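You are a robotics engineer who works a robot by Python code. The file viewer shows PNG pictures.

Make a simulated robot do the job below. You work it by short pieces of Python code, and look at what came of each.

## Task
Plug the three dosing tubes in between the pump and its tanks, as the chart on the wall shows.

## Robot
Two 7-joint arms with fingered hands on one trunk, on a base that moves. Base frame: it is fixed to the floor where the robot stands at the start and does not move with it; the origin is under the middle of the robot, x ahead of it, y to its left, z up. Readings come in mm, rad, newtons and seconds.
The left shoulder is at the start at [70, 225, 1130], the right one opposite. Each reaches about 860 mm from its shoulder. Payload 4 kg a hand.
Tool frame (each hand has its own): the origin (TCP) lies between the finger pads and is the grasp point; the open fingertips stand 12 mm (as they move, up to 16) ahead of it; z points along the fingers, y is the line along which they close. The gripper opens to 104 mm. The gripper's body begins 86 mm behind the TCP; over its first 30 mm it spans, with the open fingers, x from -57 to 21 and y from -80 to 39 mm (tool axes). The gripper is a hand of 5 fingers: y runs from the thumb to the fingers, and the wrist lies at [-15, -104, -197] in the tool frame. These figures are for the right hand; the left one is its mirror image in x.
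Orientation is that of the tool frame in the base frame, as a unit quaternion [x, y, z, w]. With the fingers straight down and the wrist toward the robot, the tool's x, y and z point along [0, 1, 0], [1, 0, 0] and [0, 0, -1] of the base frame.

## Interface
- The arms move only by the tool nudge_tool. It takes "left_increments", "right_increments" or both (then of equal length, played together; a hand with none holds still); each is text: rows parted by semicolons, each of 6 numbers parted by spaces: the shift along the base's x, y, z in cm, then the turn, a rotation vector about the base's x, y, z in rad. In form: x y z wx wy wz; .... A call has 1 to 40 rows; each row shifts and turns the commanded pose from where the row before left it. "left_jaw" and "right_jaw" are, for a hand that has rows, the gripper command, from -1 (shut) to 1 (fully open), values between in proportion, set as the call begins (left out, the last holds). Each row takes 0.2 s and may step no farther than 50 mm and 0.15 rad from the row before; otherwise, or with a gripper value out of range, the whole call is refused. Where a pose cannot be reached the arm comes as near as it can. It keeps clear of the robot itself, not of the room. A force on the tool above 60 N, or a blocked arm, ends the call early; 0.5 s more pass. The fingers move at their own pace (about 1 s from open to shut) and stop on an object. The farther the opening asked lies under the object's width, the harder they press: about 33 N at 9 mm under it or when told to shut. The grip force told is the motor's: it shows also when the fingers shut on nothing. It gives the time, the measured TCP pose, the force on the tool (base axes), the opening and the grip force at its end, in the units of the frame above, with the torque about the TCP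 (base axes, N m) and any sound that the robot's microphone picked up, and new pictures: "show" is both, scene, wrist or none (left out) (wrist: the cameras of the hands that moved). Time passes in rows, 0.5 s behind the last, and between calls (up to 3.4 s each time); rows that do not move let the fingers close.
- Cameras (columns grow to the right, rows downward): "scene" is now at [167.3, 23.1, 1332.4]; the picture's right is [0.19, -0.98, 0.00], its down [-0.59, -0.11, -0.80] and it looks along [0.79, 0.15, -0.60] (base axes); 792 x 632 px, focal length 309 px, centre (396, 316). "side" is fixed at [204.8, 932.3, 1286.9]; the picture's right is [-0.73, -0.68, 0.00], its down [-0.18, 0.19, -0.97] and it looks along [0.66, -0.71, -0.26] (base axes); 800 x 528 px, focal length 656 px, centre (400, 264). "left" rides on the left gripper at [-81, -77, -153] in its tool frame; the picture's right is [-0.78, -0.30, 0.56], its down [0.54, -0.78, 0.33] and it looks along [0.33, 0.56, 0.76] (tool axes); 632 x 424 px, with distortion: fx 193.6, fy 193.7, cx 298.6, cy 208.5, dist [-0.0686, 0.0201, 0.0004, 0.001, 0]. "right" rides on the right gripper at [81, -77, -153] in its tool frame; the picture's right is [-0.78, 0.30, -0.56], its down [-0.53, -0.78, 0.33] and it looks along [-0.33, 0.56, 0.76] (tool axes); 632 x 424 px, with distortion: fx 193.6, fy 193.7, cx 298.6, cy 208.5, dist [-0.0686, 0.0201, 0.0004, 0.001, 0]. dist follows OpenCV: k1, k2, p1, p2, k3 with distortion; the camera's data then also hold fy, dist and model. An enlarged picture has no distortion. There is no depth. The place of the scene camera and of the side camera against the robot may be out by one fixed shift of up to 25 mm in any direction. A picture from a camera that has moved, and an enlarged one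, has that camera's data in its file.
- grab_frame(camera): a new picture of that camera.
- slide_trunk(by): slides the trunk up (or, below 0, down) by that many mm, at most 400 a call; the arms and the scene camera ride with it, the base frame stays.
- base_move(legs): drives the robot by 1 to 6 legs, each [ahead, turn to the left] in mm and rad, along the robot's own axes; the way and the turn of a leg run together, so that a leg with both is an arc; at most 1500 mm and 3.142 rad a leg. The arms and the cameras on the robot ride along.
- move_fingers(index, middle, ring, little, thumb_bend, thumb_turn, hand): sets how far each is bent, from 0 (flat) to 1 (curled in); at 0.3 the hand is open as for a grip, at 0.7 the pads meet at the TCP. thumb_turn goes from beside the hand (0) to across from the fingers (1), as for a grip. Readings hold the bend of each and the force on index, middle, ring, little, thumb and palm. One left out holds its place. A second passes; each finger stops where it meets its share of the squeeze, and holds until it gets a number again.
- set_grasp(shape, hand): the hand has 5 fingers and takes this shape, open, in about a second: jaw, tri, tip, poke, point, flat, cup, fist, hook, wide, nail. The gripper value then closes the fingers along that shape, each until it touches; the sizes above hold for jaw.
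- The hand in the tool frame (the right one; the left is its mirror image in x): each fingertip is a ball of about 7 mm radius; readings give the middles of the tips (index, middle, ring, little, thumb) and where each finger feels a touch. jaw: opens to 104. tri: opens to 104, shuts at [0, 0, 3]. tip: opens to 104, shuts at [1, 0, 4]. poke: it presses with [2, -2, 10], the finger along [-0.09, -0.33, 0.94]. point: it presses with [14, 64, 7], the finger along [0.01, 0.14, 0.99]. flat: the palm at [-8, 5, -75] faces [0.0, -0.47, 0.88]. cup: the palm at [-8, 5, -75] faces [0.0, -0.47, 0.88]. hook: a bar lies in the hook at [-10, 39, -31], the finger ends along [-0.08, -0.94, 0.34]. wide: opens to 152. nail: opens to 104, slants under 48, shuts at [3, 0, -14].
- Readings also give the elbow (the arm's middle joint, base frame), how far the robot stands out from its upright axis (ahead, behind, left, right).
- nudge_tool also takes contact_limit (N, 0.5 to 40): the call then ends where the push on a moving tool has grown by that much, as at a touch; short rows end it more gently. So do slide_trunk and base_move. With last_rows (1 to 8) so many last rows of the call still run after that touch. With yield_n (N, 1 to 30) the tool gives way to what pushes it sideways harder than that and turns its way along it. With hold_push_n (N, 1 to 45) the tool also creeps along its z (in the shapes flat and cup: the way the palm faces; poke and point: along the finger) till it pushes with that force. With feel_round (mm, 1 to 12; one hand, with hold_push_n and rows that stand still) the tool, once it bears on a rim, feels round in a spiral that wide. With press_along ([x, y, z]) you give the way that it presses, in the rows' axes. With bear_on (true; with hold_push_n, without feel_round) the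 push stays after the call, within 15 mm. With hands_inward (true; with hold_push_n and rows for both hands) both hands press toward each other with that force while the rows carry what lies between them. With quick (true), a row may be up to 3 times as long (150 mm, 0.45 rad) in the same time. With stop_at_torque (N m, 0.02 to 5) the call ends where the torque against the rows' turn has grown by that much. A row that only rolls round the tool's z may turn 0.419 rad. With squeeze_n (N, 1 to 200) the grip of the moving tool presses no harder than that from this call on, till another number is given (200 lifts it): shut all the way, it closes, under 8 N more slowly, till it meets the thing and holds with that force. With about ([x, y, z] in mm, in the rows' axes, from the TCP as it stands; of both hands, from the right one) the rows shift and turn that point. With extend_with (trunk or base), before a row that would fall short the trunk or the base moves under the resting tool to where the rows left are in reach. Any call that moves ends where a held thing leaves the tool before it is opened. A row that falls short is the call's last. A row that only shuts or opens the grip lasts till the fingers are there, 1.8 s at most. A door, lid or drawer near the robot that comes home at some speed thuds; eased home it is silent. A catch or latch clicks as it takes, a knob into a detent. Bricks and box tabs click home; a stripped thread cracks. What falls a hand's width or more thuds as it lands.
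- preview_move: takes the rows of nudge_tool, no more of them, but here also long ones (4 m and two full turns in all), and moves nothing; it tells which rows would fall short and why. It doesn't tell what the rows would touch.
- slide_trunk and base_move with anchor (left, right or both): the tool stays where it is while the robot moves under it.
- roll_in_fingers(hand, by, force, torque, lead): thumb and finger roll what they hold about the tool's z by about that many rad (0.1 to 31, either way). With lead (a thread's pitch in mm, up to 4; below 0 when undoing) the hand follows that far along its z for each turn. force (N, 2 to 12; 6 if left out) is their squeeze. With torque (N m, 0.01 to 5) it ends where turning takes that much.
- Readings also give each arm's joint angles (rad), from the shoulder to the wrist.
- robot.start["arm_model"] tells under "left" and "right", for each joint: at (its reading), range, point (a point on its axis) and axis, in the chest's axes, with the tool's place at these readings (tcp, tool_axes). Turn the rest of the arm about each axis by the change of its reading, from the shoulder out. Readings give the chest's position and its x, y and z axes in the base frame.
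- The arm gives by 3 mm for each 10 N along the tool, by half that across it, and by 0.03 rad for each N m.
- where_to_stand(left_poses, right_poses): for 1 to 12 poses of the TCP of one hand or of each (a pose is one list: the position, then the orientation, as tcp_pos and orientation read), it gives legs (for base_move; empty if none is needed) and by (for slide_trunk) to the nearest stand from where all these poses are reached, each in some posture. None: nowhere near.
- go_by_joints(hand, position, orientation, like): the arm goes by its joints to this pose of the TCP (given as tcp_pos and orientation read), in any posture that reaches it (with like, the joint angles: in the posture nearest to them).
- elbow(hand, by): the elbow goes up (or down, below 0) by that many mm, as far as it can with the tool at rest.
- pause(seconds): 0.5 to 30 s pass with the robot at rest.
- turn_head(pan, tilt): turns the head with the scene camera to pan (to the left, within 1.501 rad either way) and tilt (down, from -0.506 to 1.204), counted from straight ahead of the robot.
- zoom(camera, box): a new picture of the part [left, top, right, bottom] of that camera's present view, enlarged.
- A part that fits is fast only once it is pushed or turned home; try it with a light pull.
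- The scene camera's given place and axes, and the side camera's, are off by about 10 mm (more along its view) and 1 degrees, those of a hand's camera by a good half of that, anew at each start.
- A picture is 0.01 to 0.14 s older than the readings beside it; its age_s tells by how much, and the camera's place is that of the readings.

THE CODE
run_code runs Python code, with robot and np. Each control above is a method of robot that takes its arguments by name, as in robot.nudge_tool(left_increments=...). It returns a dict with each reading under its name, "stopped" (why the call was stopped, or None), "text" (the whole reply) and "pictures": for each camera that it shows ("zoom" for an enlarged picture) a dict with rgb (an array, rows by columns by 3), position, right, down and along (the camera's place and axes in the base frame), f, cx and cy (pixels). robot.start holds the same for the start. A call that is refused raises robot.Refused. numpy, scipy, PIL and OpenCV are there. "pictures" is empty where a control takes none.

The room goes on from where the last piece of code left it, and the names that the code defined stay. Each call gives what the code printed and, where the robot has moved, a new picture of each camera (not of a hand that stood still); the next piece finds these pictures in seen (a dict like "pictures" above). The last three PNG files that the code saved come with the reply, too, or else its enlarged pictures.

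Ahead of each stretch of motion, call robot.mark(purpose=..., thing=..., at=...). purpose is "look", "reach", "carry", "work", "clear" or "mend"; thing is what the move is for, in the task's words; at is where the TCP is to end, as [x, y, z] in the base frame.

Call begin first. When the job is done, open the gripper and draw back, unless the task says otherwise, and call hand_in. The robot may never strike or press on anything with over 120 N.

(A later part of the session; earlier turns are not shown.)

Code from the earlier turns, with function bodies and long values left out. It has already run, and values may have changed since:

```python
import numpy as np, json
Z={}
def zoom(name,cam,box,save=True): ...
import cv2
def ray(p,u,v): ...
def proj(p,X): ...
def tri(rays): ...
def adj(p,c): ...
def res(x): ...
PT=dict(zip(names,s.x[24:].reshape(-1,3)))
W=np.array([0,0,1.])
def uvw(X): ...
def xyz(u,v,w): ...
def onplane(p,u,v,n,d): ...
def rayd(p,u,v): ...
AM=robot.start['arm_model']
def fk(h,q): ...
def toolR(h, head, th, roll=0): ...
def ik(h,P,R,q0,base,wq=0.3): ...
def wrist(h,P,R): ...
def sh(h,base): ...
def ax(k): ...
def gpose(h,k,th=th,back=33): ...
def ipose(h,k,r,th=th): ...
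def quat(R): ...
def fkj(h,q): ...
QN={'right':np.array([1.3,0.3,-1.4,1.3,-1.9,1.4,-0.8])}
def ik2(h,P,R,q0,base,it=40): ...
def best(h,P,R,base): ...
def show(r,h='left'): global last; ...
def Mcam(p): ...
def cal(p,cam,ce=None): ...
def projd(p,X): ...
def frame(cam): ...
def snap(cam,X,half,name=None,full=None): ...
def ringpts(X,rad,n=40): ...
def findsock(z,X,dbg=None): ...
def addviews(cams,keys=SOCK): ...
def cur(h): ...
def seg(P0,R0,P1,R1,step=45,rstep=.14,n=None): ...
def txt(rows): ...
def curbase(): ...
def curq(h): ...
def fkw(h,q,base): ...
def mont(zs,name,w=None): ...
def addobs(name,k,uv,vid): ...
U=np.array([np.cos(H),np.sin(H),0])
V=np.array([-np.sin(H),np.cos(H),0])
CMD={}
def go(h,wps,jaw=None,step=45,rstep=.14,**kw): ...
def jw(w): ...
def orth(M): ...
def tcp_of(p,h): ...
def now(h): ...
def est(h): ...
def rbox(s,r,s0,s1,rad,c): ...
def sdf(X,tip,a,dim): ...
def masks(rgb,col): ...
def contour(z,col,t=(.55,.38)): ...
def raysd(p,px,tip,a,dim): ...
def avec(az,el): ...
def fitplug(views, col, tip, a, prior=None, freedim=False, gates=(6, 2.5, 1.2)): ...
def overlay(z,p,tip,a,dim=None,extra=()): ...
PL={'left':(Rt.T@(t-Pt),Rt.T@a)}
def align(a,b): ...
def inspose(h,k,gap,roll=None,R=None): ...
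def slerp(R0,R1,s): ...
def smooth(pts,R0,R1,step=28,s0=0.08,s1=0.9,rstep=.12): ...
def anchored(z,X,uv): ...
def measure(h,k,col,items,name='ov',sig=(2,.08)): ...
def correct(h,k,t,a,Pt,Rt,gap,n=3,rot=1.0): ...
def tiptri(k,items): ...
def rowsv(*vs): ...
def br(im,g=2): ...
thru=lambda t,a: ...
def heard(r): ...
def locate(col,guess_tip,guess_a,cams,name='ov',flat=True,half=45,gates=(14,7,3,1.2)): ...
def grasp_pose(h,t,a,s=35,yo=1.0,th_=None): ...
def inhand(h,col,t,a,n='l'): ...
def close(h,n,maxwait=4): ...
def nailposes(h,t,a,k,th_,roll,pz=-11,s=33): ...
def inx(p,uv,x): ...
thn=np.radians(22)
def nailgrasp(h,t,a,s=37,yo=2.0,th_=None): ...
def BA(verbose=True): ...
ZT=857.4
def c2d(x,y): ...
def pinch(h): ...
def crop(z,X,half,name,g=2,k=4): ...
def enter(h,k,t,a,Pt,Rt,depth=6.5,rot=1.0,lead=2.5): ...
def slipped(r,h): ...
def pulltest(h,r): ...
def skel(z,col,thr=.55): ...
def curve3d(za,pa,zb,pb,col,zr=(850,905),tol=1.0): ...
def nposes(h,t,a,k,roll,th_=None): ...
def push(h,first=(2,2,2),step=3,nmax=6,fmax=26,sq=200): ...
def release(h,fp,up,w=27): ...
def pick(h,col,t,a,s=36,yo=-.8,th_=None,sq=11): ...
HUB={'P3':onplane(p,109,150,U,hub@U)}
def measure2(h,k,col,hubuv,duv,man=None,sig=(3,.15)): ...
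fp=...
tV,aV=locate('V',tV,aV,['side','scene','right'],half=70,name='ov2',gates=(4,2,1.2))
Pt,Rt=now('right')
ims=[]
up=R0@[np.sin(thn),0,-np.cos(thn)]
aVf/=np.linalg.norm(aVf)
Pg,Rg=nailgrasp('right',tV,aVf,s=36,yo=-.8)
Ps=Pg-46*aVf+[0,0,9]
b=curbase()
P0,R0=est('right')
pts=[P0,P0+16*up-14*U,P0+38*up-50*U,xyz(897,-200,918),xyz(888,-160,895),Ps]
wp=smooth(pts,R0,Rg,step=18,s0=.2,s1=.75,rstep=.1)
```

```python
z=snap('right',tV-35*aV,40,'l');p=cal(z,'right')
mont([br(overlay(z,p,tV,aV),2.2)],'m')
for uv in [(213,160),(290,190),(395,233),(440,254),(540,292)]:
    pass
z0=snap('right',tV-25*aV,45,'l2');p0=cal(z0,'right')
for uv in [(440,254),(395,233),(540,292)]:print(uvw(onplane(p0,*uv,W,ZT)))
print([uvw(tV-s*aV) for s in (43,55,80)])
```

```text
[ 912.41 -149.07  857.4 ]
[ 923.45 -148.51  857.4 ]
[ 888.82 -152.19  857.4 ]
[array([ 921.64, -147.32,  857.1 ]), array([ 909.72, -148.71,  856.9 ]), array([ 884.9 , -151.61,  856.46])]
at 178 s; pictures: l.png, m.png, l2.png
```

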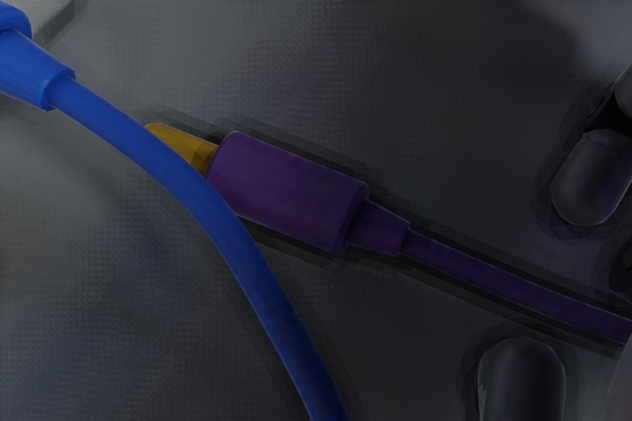

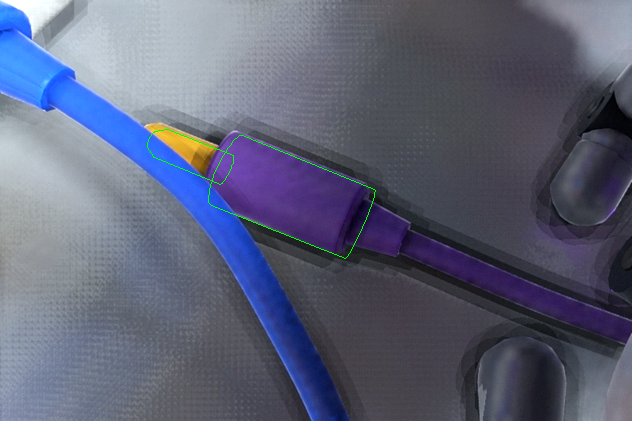

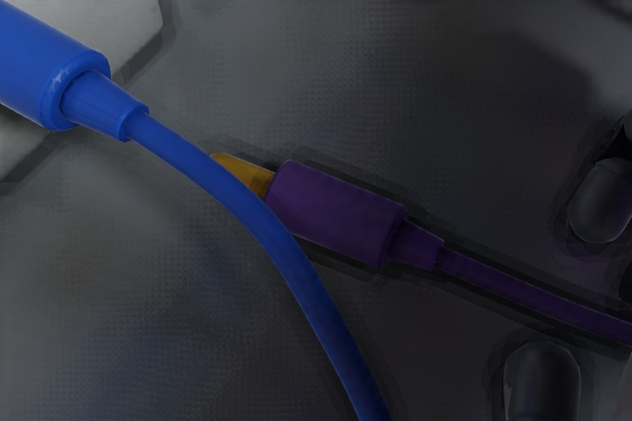

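```python
t=tV+.8*U-.7*V;a=aVf.copy()
Pg,Rg=nailgrasp('right',t,a,s=36,yo=-.8)
CMD['right']=now('right')
r=go('right',[(Pg-25*a+[0,0,8],Rg,8),(Pg-4*a+[0,0,6],Rg,6),(Pg+[0,0,4],Rg,3),(Pg+[0,0,-2],Rg,1.2)],contact_limit=3.0);CMD.clear();print(r.get('right_touch'))
Pt,Rt=now('right');bz=np.mean([(Pt+Rt@np.array(r['right_fingertips'][i]))[2] for i in(0,4)]);print('balls z',bz,'to go',uvw(Pg-Pt))
X=t-30*a;snap('right',X,45,'l_open');snap('side',X+[0,0,15],55,'d')
mont([br(Z['l_open']['rgb'],2.4),br(Z['d']['rgb'],2)],'m')
```

```text
stopped: stopped in row 14 (right hand): the force on the tool changed by as much as was asked; the commanded pose now lies on the row's line, as far along as the tool got t 181.5
 uvw [ 933.23 -148.09  843.7 ] F(uvw) [-0.45  0.56  1.4 ] T [0.03, 0.0, 0.03] w 27.5 g 0.1 ff [0.0, 0.0, 0.0, 0.1, 1.4, 0.0]
 | right joints allow a turn about the tool's z of: [3.491, -1.222]
 | stopped in row 14 (right hand): the force on the tool changed by as much as was asked; the commanded pose now lies on the row's line, as far along as the tool got
 err [ 0.47 -0.47  3.24] [0.12 0.19 0.11] tips [2.3, 21.4, -14.0] [2.9, -21.5, -14.6]
[None, None, None, None, [-2.3, -24.1, -7.4]]
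balls z 858.4564662653804 to go [ 0.94  1.63 -1.76]
at 181 s; pictures: scene, right, side, l_open.png, d.png, m.png
```

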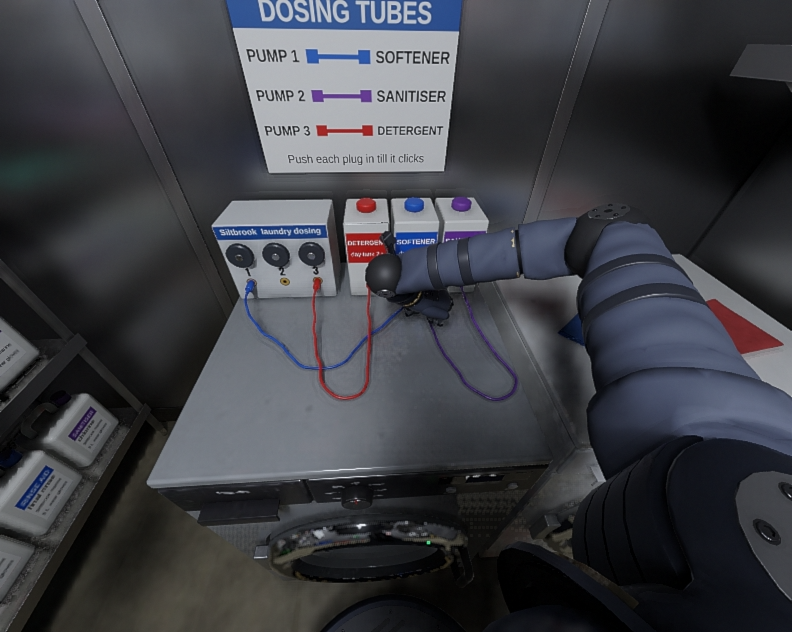

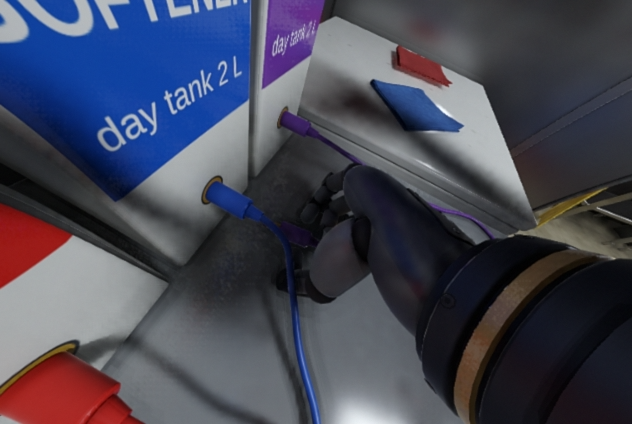

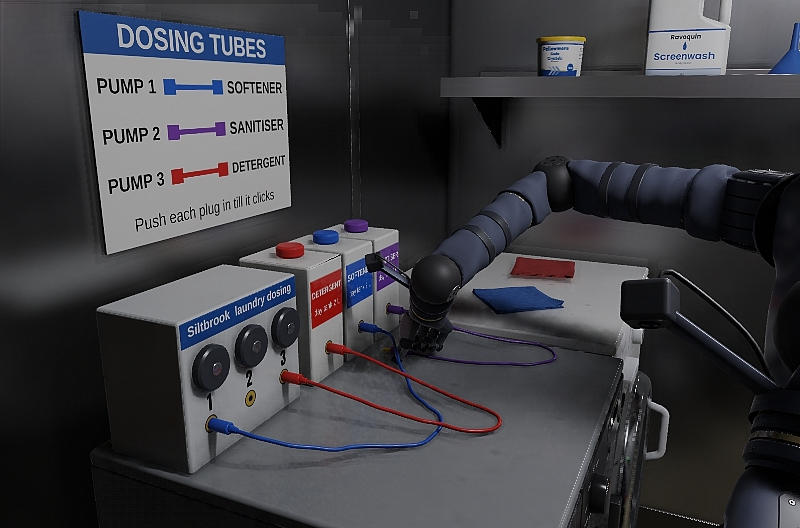

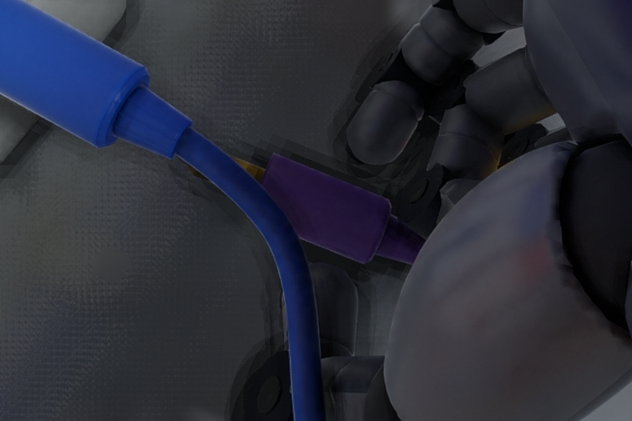

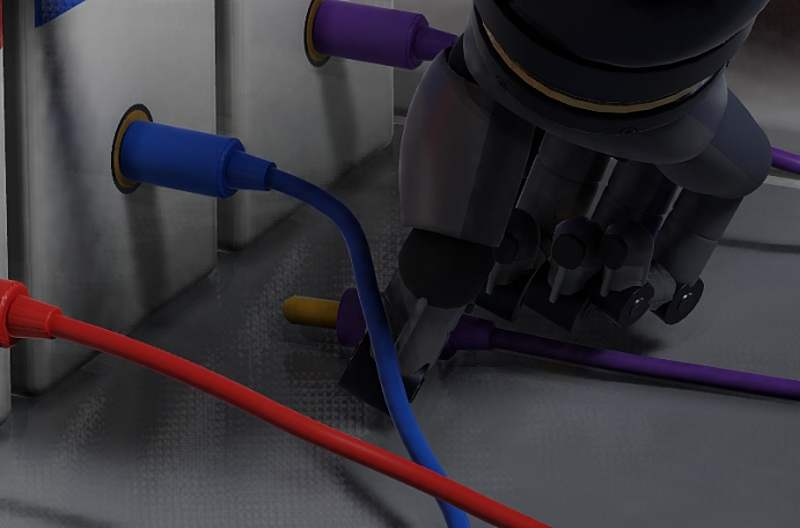

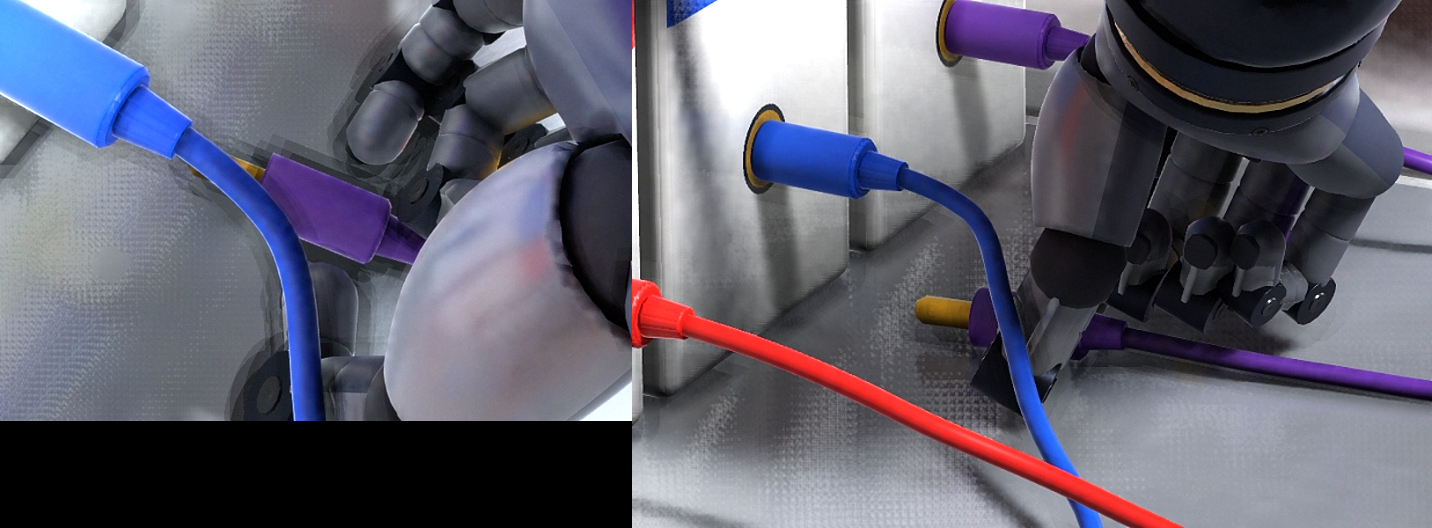

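```python
r=robot.nudge_tool(right_increments=rowsv(*[0*U]*6),right_jaw=-1,squeeze_n=11);show(r,'right');print(r['right_fingertips'][0],r['right_fingertips'][4],r.get('right_touch'))
snap('right',X,38,'l0');snap('side',X,38,'d')
Pt,Rt=now('right');PL['right']=(Rt.T@(t-Pt),Rt.T@a);print(PL['right'])
mont([br(overlay(Z['l0'],cal(Z['l0'],'right'),t,a),2.4),br(overlay(Z['d'],cal(Z['d'],'side'),t,a),2)],'m')
```

```text
stopped: None t 183.7
 uvw [ 933.45 -148.05  843.3 ] F(uvw) [-0.06  0.13  0.8 ] T [-0.05, 0.0, 0.06] w 9.2 g 4.9 ff [6.6, 0.0, 0.1, 0.0, 7.1, 0.1]
 | right joints allow a turn about the tool's z of: [3.491, -1.222]
[4.0, 10.5, -13.6] [2.5, -14.5, -14.7] [[3.6, 5.8, -14.2], None, None, None, [1.2, -8.6, -13.5]]
(array([36.4 , -2.24, -0.49]), array([0.93, 0.  , 0.37]))
at 184 s; pictures: scene, right, side, l0.png, d.png, m.png
```

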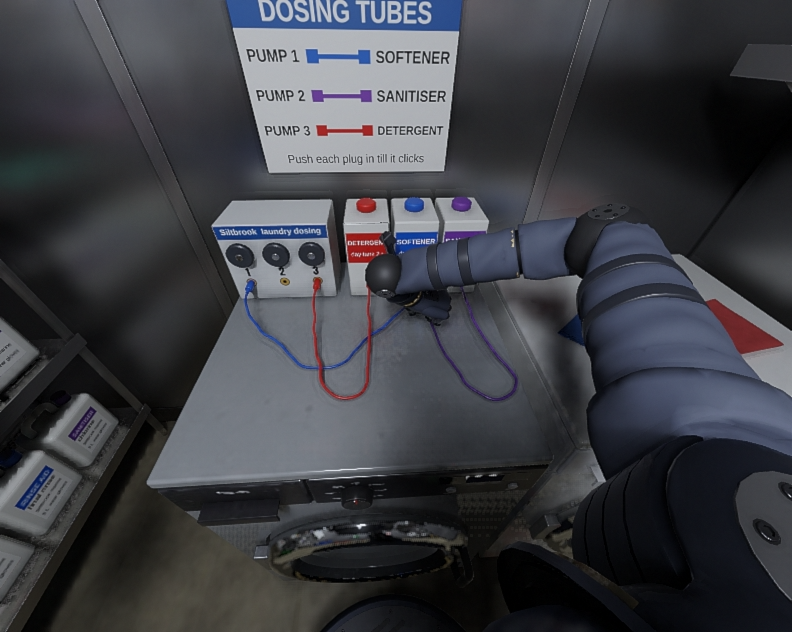

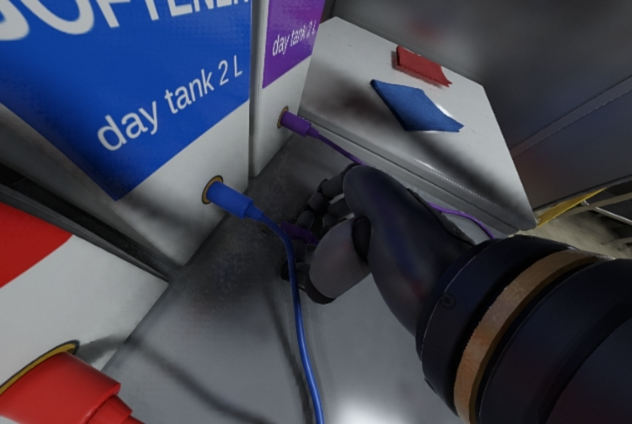

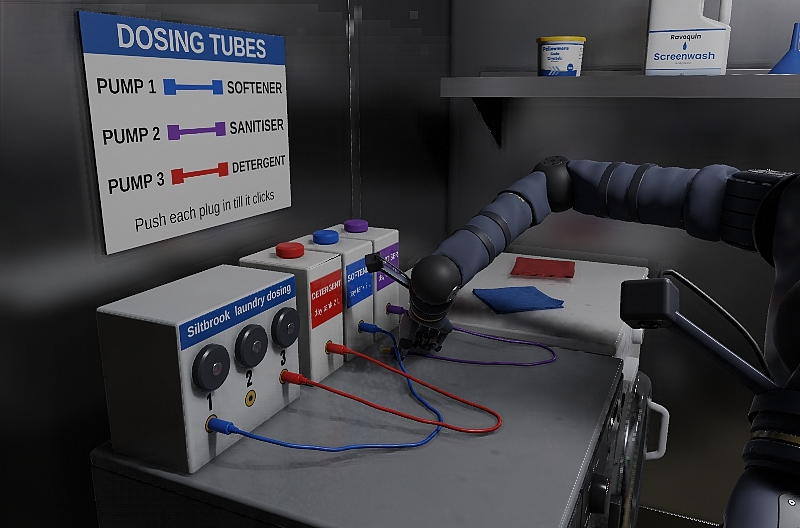

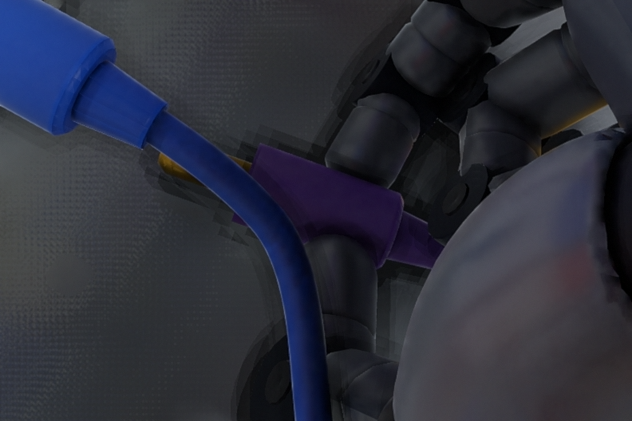

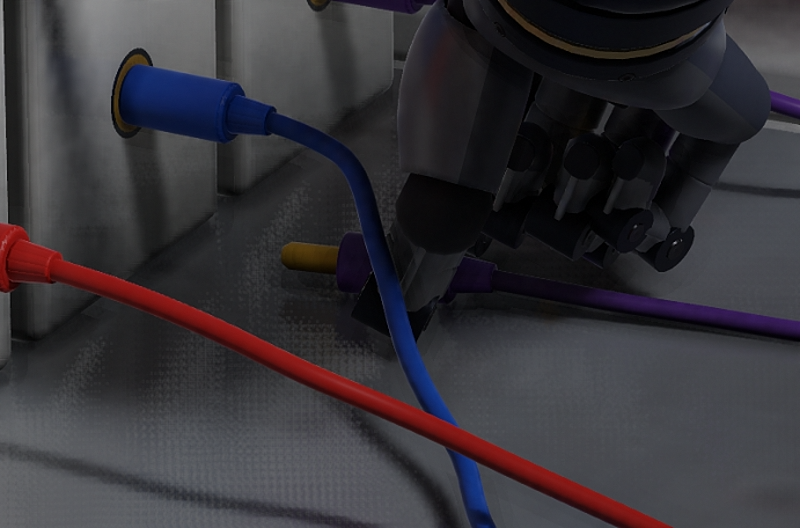

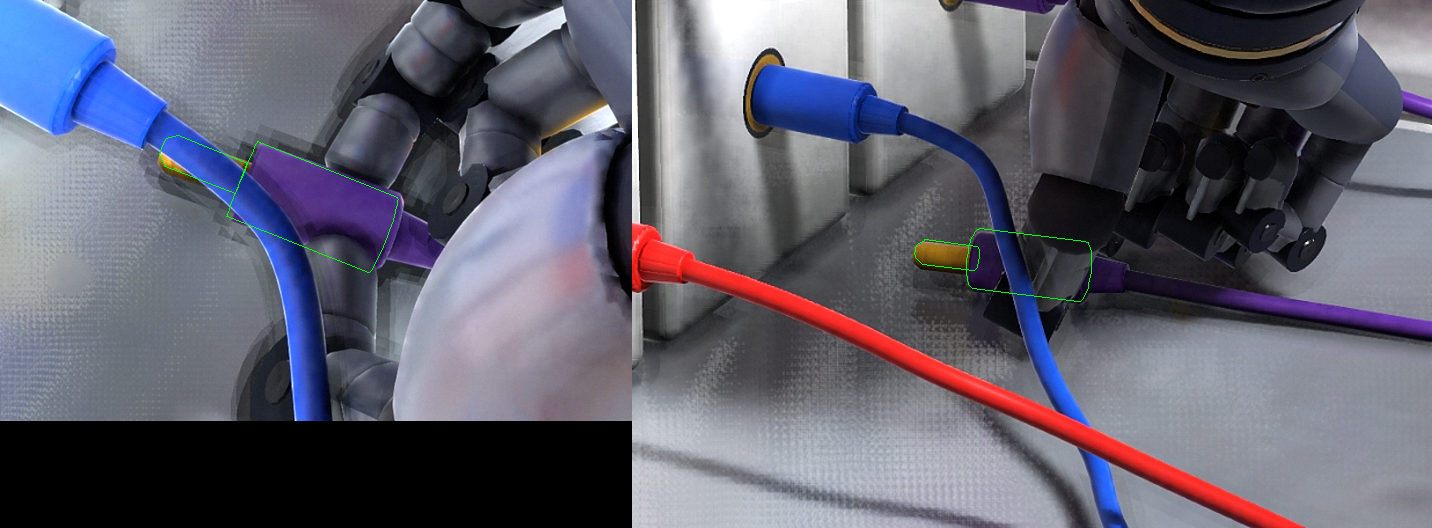

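```python
PL['right']=(np.array([36.2,-3.0,-.5]),np.array([.93,-.025,.37])/np.linalg.norm([.93,-.025,.37]))
P0,R0=est('right')
P1_,R1_=inspose('right','P2',37,roll=33)
print(uvw(P1_))
pts=[P0,P0-18*a+[0,0,6],P0-45*a+[0,0,22],xyz(868,-135,905),xyz(866,-50,925),xyz(872,70,925),xyz(886,160,912),P1_-14*U+[0,0,4],P1_]
wp=smooth(pts,R0,R1_,step=22,s0=.15,s1=.85,rstep=.1)
for P,R in wp:print(uvw(P+R@[2.5,0,-15]).round(0),end=' ')
CMD['right']=(P0,R0)
go('right',wp+[(P1_+65*U,R1_)],preview=True);CMD.clear()
print(HUB)
```

```text
[927.55 180.96 887.46]
[ 919. -150.  862.] [ 909. -152.  865.] [ 899. -153.  870.] [ 889. -154.  877.] [ 880. -153.  887.] [ 873. -150.  899.] [ 867. -143.  912.] [ 864. -132.  924.] [ 862. -116.  932.] [861. -98. 936.] [862. -78. 939.] [863. -57. 939.] [864. -36. 940.] [865. -14. 940.] [866.   7. 940.] [867.  28. 939.] [868.  49. 939.] [869.  69. 938.] [870.  88. 938.] [871. 106. 936.] [873. 122. 934.] [876. 137. 931.] [881. 149. 926.] [888. 159. 920.] [896. 166. 913.] [904. 171. 907.] [914. 173. 903.] [924. 173. 900.] 30 rows every row is in reach
right fingertips at the last pose, as now bent (base frame): [[892.0, 461.0, 893.0], [867.0, 447.0, 929.0], [850.0, 444.0, 932.0], [838.0, 440.0, 934.0], [885.0, 481.0, 907.0]]
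{'P3': array([904.91, 396.68, 973.76])}
at 184 s; pictures: scene, side
```

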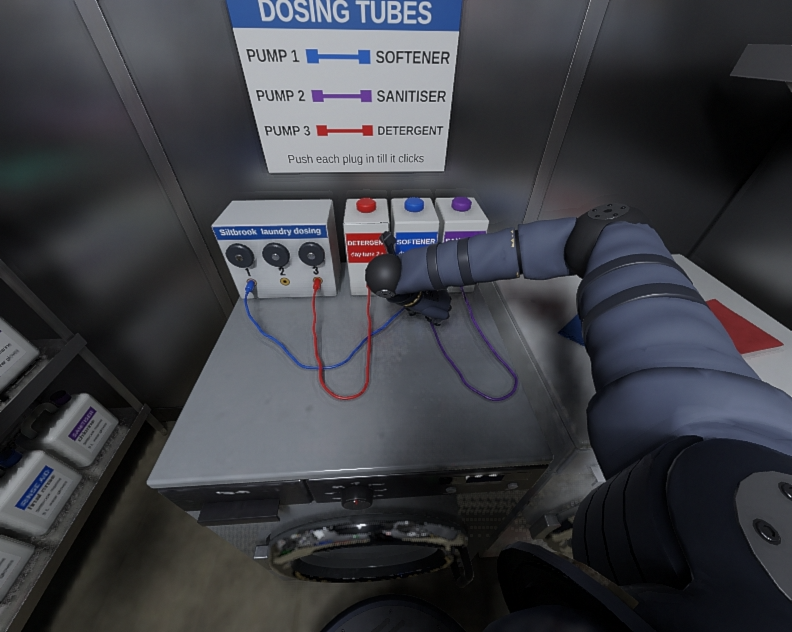

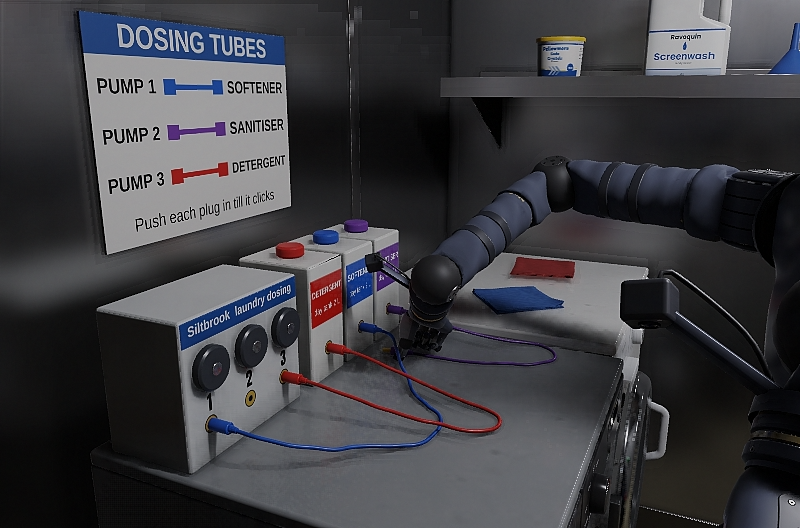

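```python
robot.mark(purpose='carry',thing='purple dosing tube plug to pump 2',at=[float(x) for x in P1_])
CMD['right']=est('right')
r=go('right',wp+[(P1_,R1_)]);CMD.clear()
X=PT['P2']-30*U
snap('right',X+[0,0,15],62,'l');snap('side',X+[0,0,5],45,'d')
mont([br(Z['l']['rgb'],2),br(Z['d']['rgb'],2)],'m')
```

```text
stopped: None t 189.8
 uvw [926.84 183.11 885.8 ] F(uvw) [ 0.6  -0.09  0.4 ] T [0.02, -0.04, 0.01] w 9.1 g 5.1 ff [6.6, 0.0, 0.0, 0.1, 6.3, 0.1]
 | right joints allow a turn about the tool's z of: [3.142, -1.745]
 err [-0.71  2.15 -1.66] [-0.07 -0.13 -0.03] tips [4.0, 10.8, -12.9] [1.5, -13.9, -15.4]
at 191 s; pictures: scene, right, side, l.png, d.png, m.png
```

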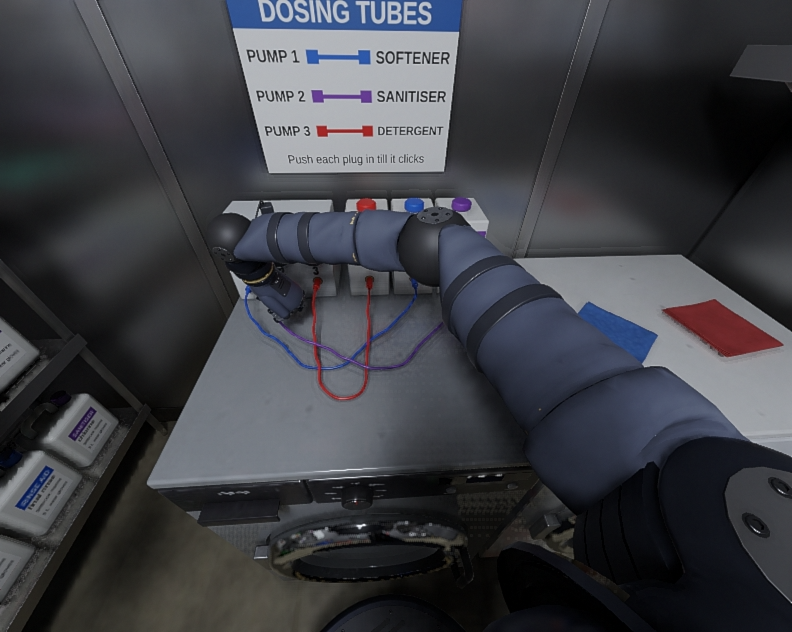

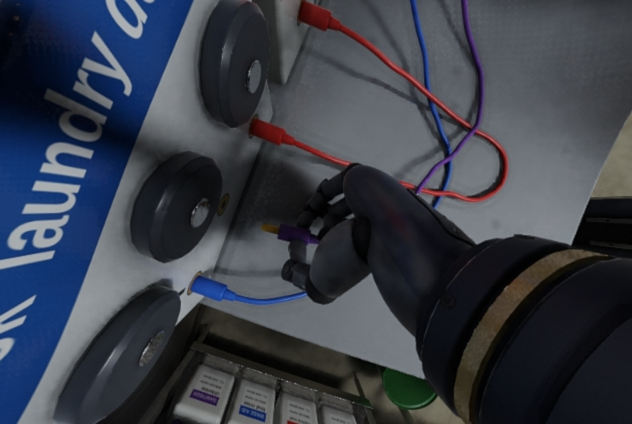

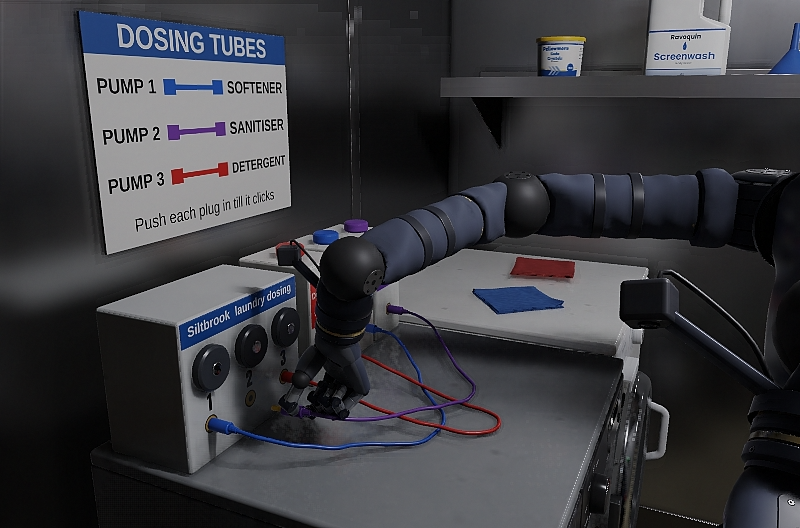

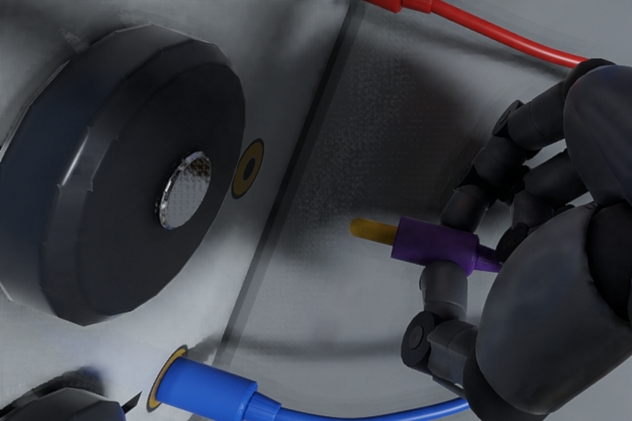

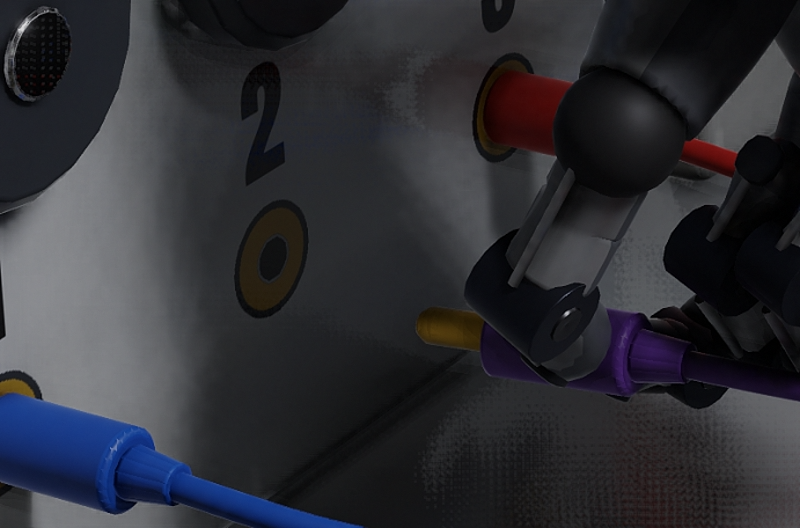

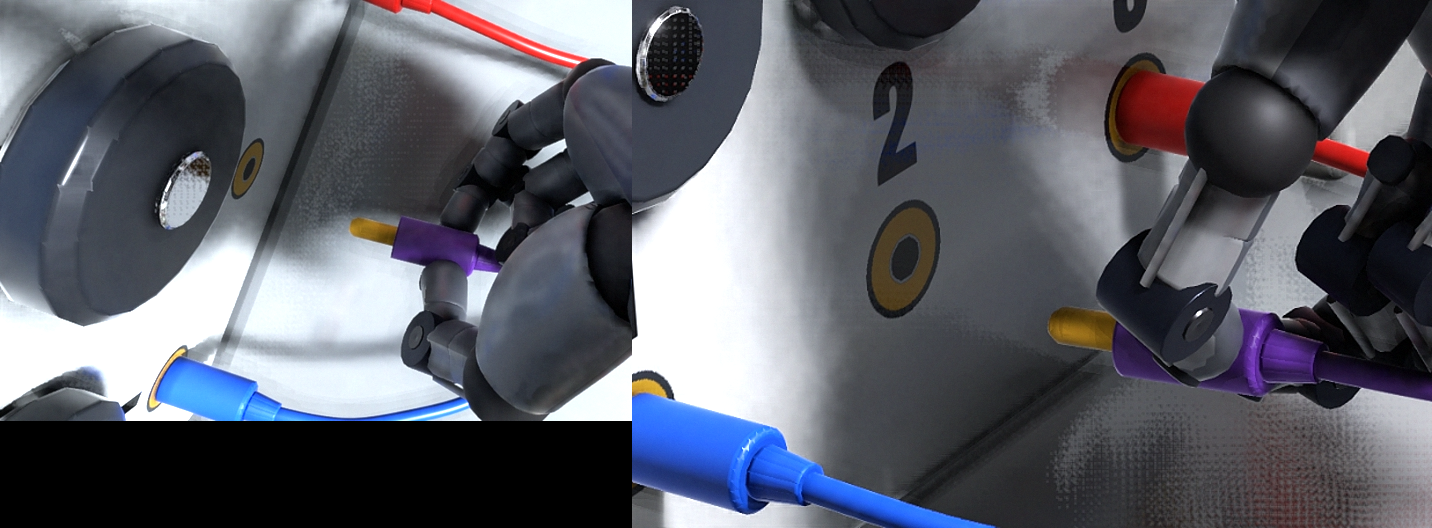

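```python
t,a,Pt,Rt=measure('right','P2','V',[('l',(248,168.5)),('d',(271.5,259))],sig=(3,.2))
pl_,e=anchored(Z['l'],PT['P2'],(248,168.5))
HUB['P2']=onplane(pl_,186.5,190,U,PT['P2']@U-15);print(uvw(HUB['P2']-PT['P2']),uvw(HUB['P3']-PT['P3']))
z=Z['l']['rgb'];mont([cv2.resize(br(z,1.3)[130:250,130:290],None,fx=5,fy=5,interpolation=cv2.INTER_CUBIC)],'hub')
```

```text
l socket [248.  168.5] shift [-0.96  1.7  -0.14]
d socket [271.5 259. ] shift [-0.    0.03 -0.06]
pts [44, 81] tip-socket uvw [-34.34  -0.16  -6.1 ] yaw,pitch deg [-2.52 -6.01] in tool [38.04 -0.14  3.09] [0.9  0.07 0.43]
[-15.     0.16  73.41] [-15.     0.08  73.52]
at 194 s; pictures: ov.png, hub.png
```

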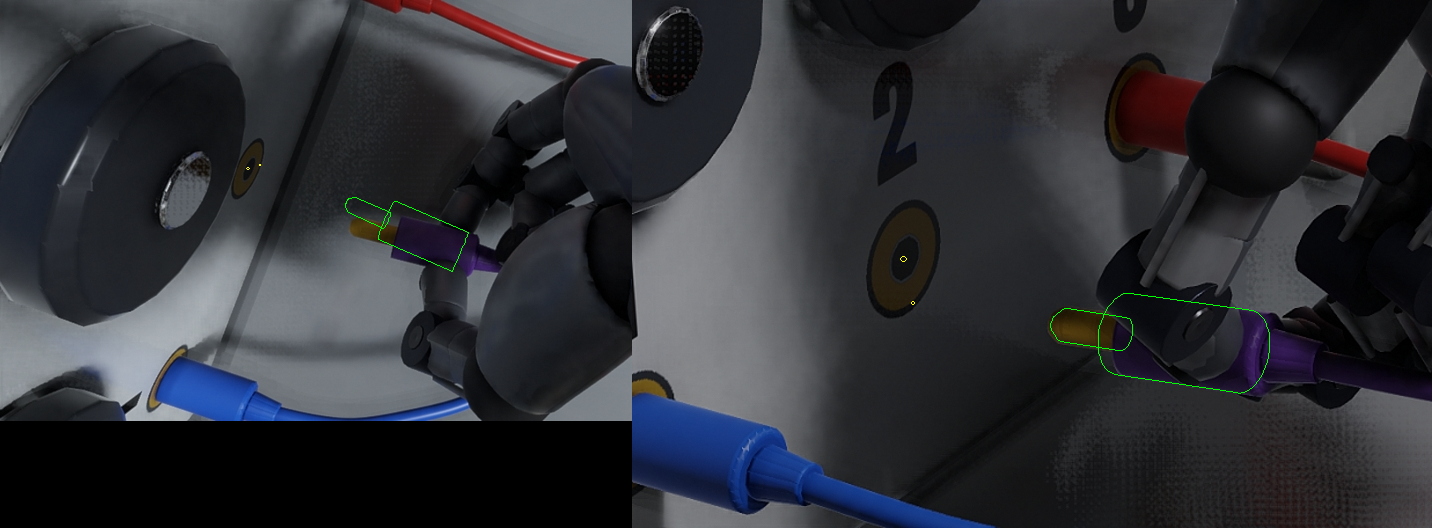

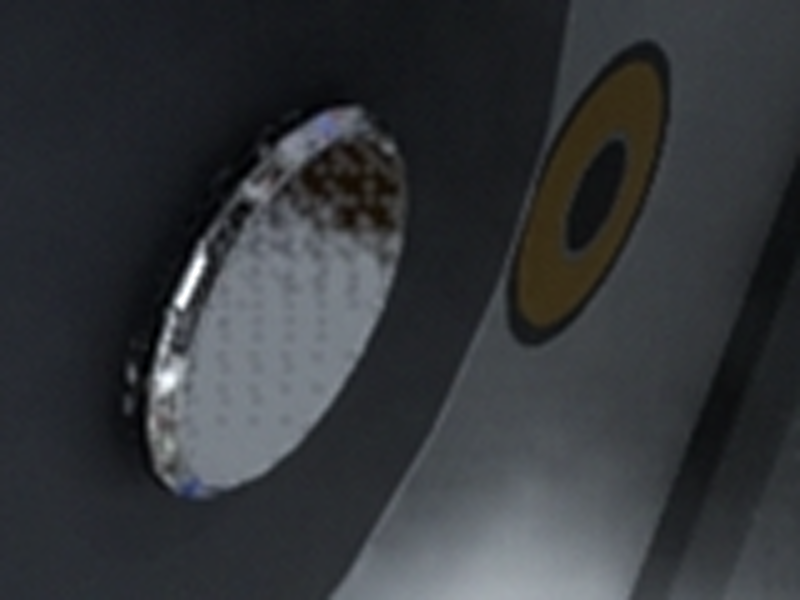

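```python
pd_=anchored(Z['d'],PT['P2'],(271.5,259))[0]
def tri2(pa,ua,pb,ub):
    o1,d1=ray(pa,*ua);o2,d2=ray(pb,*ub);s=np.linalg.lstsq(np.c_[d1,-d2],o2-o1,rcond=None)[0];A=o1+s[0]*d1;B=o2+s[1]*d2;return (A+B)/2,np.linalg.norm(A-B)
T,e1=tri2(pl_,(350.5,226),pd_,(419,325));Bk,e2=tri2(pl_,(470,254),pd_,(628,352));print(uvw(T-PT['P2']),e1,uvw(Bk-PT['P2']),e2,np.linalg.norm(T-Bk))
a0=(T-Bk)/np.linalg.norm(T-Bk)
PL['right']=(Rt.T@(T-Pt),Rt.T@a0)
t,a,Pt,Rt=measure('right','P2','V',[('l',(248,168.5)),('d',(271.5,259))],sig=(3,.2))
```

```text
[-38.44   6.63  -2.32] 0.3835910305831428 [-80.28   1.27  -1.15] 0.37662940568353726 42.199526125626384
l socket [248.  168.5] shift [-0.96  1.7  -0.14]
d socket [271.5 259. ] shift [-0.    0.03 -0.06]
pts [63, 89] tip-socket uvw [-38.48   5.89  -2.29] yaw,pitch deg [ 4.12 -1.41] in tool [33.99 -7.19  1.55] [ 0.9  -0.07  0.43]
at 194 s; pictures: ov.png
```

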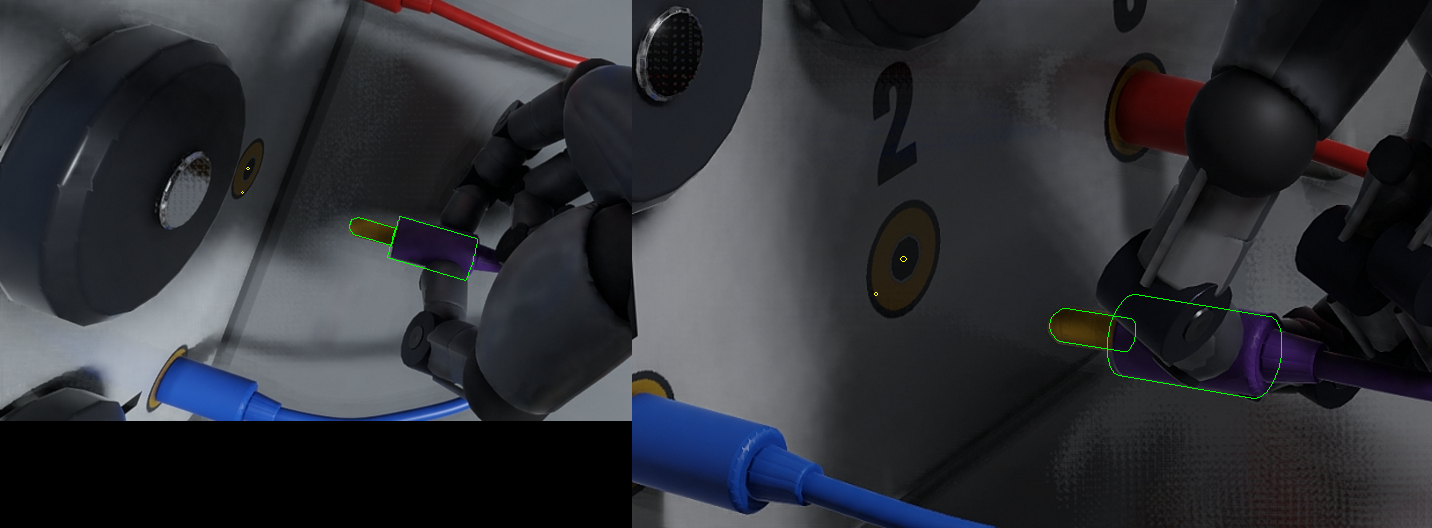

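```python
Rc=align(a,U);Pn=PT['P2']-6*U-Rc@(t-Pt)
CMD['right']=(Pt,Rt);tx=go('right',[(Pn,Rc@Rt),(Pn+35*U,Rc@Rt)],preview=True);CMD.clear()
if 'every row is in reach' in tx:
    robot.mark(purpose='work',thing='purple dosing tube plug into pump 2',at=[float(x) for x in Pn+21*U])
    r=correct('right','P2',t,a,Pt,Rt,6,n=5)
    X=PT['P2']-18*U
    snap('right',X+[0,0,25],52,'l');snap('side',X,36,'d')
    mont([br(Z['l']['rgb'],2),br(Z['d']['rgb'],2)],'m')
```

```text
2 rows every row is in reach
right fingertips at the last pose, as now bent (base frame): [[894.0, 459.0, 893.0], [868.0, 445.0, 931.0], [850.0, 443.0, 933.0], [838.0, 441.0, 934.0], [887.0, 478.0, 908.0]]
stopped: None t 195.0
 uvw [959.57 180.98 887.5 ] F(uvw) [-0.06 -0.51 -0.3 ] T [-0.02, 0.0, 0.05] w 9.1 g 5.0 ff [6.4, 0.0, 0.0, 0.0, 6.4, 0.0]
 | right joints allow a turn about the tool's z of: [2.967, -1.745]
at 195 s; pictures: scene, right, side, l.png, d.png, m.png
```

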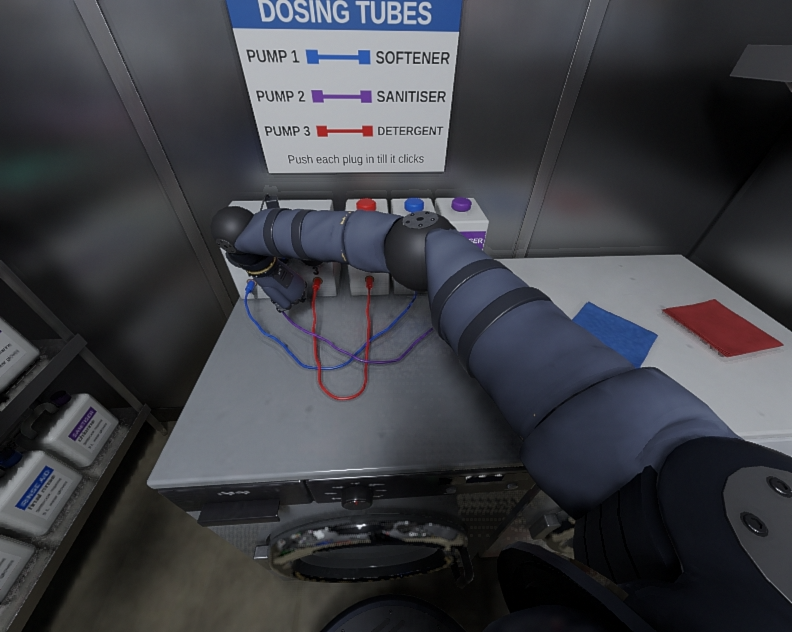

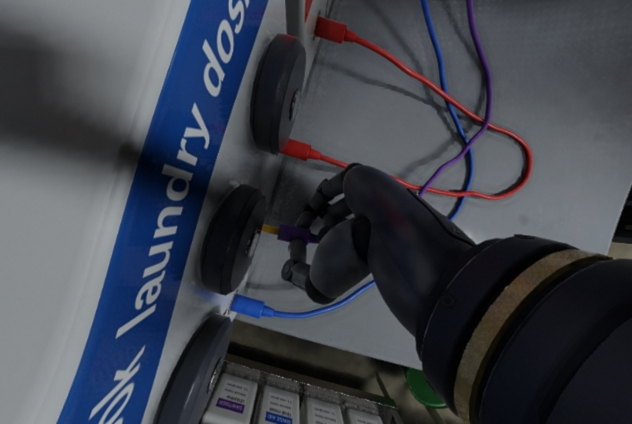

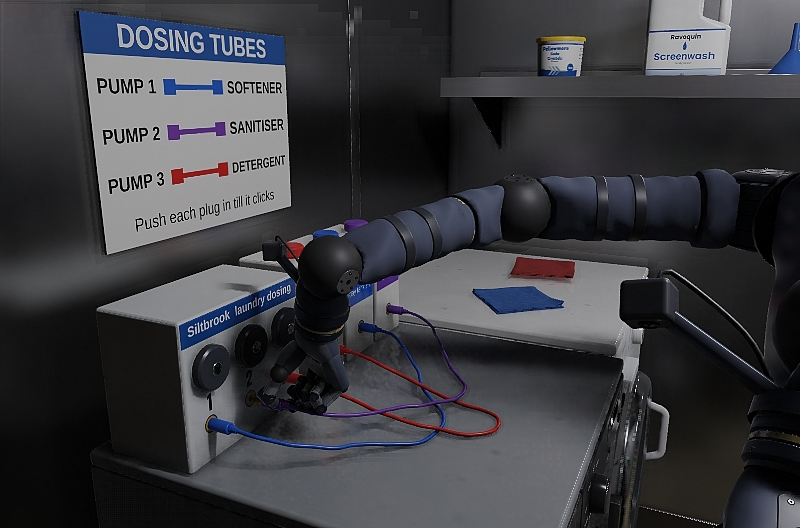

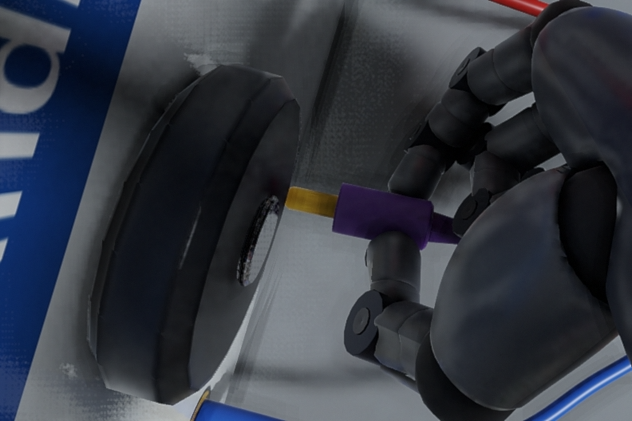

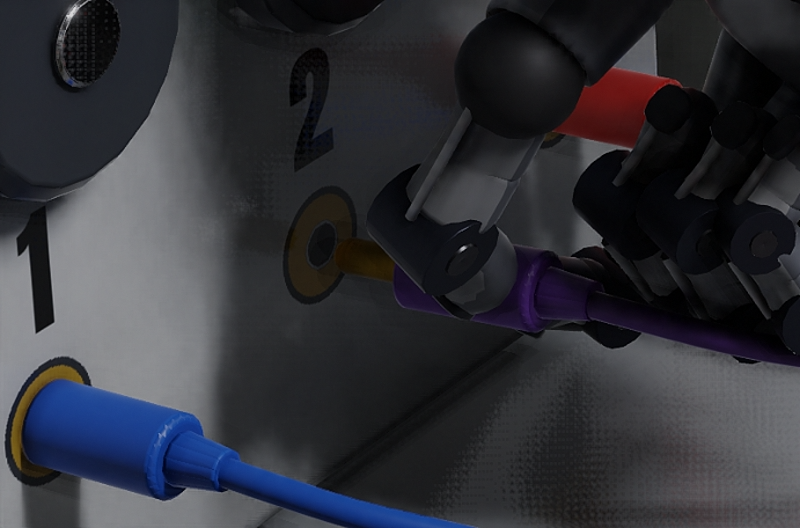

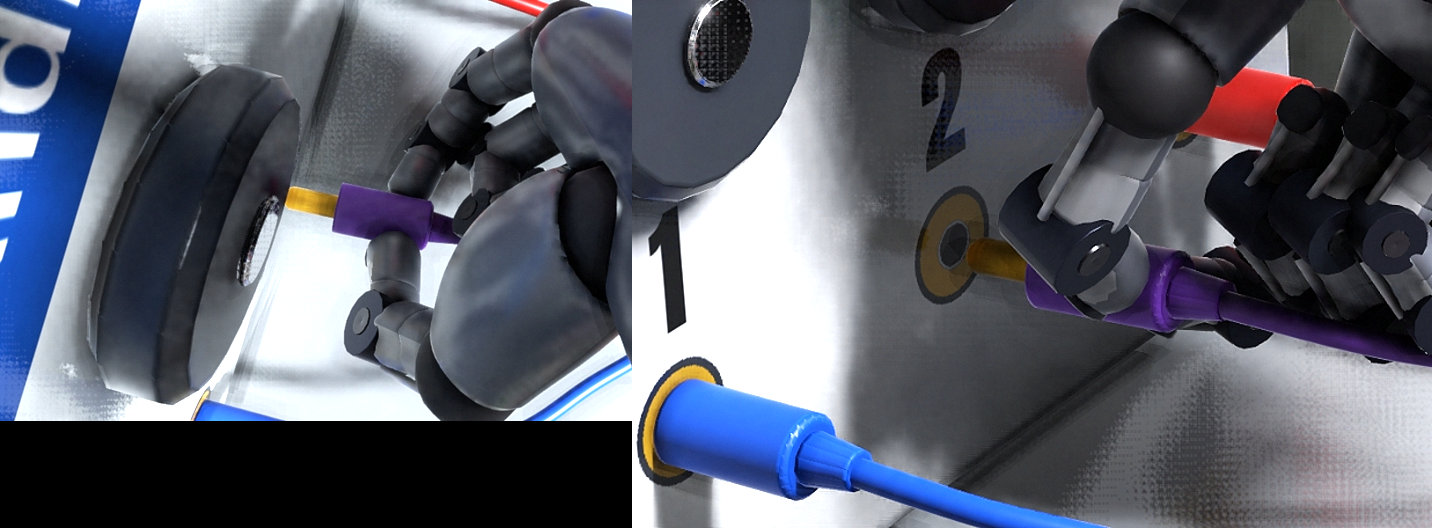

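```python
t,a,Pt,Rt=measure2('right','P2','V',(260,240.3),(320,244.5))
```

```text
shift [-1.34 -0.81 -0.41]
pts [83, 94] tip-socket uvw [-6.7   1.87  0.23] yaw,pitch deg [ 3.1  -2.34] in tool [33.07 -5.91  0.78] [ 0.87 -0.09  0.49]
at 195 s; pictures: ov.png
```

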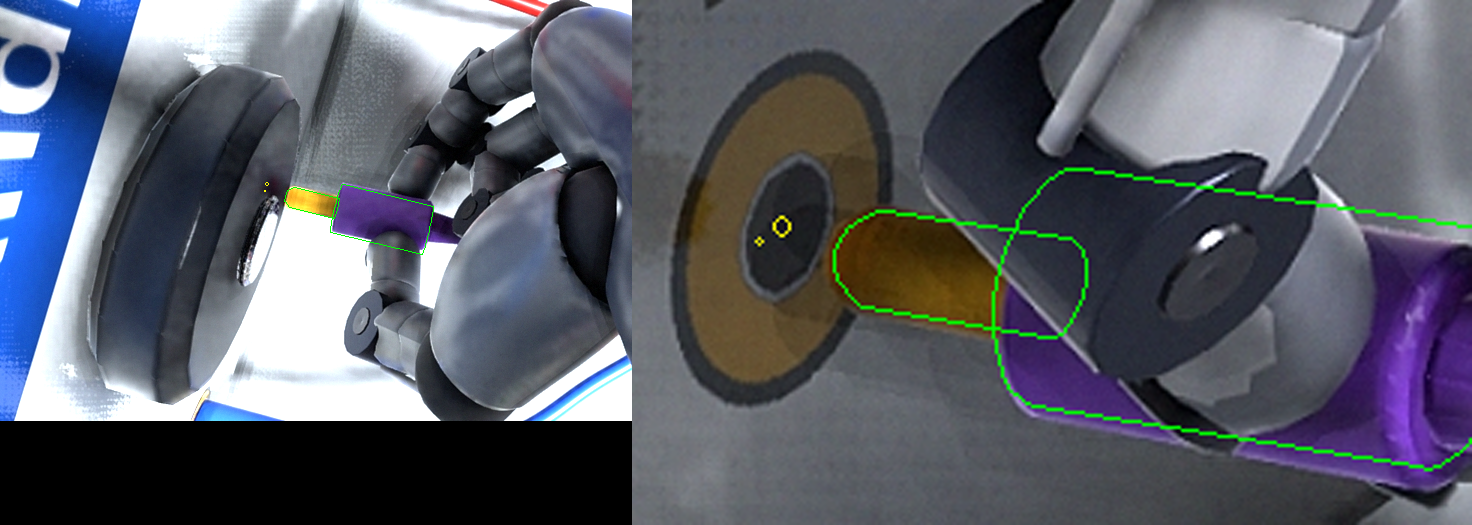

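```python
man=[(406,308.3),(449.3,316.3),(479.3,321.7),(526,330),(519.3,245.3),(539.3,248)]
t,a,Pt,Rt=measure2('right','P2','V',(260,240.3),(320,244.5),man=man)
```

```text
shift [-1.34 -0.81 -0.41]
pts [83, 92] tip-socket uvw [-6.16  1.88  0.07] yaw,pitch deg [ 2.81 -1.1 ] in tool [33.5  -5.88  1.13] [ 0.88 -0.1   0.47]
at 195 s; pictures: ov.png
```

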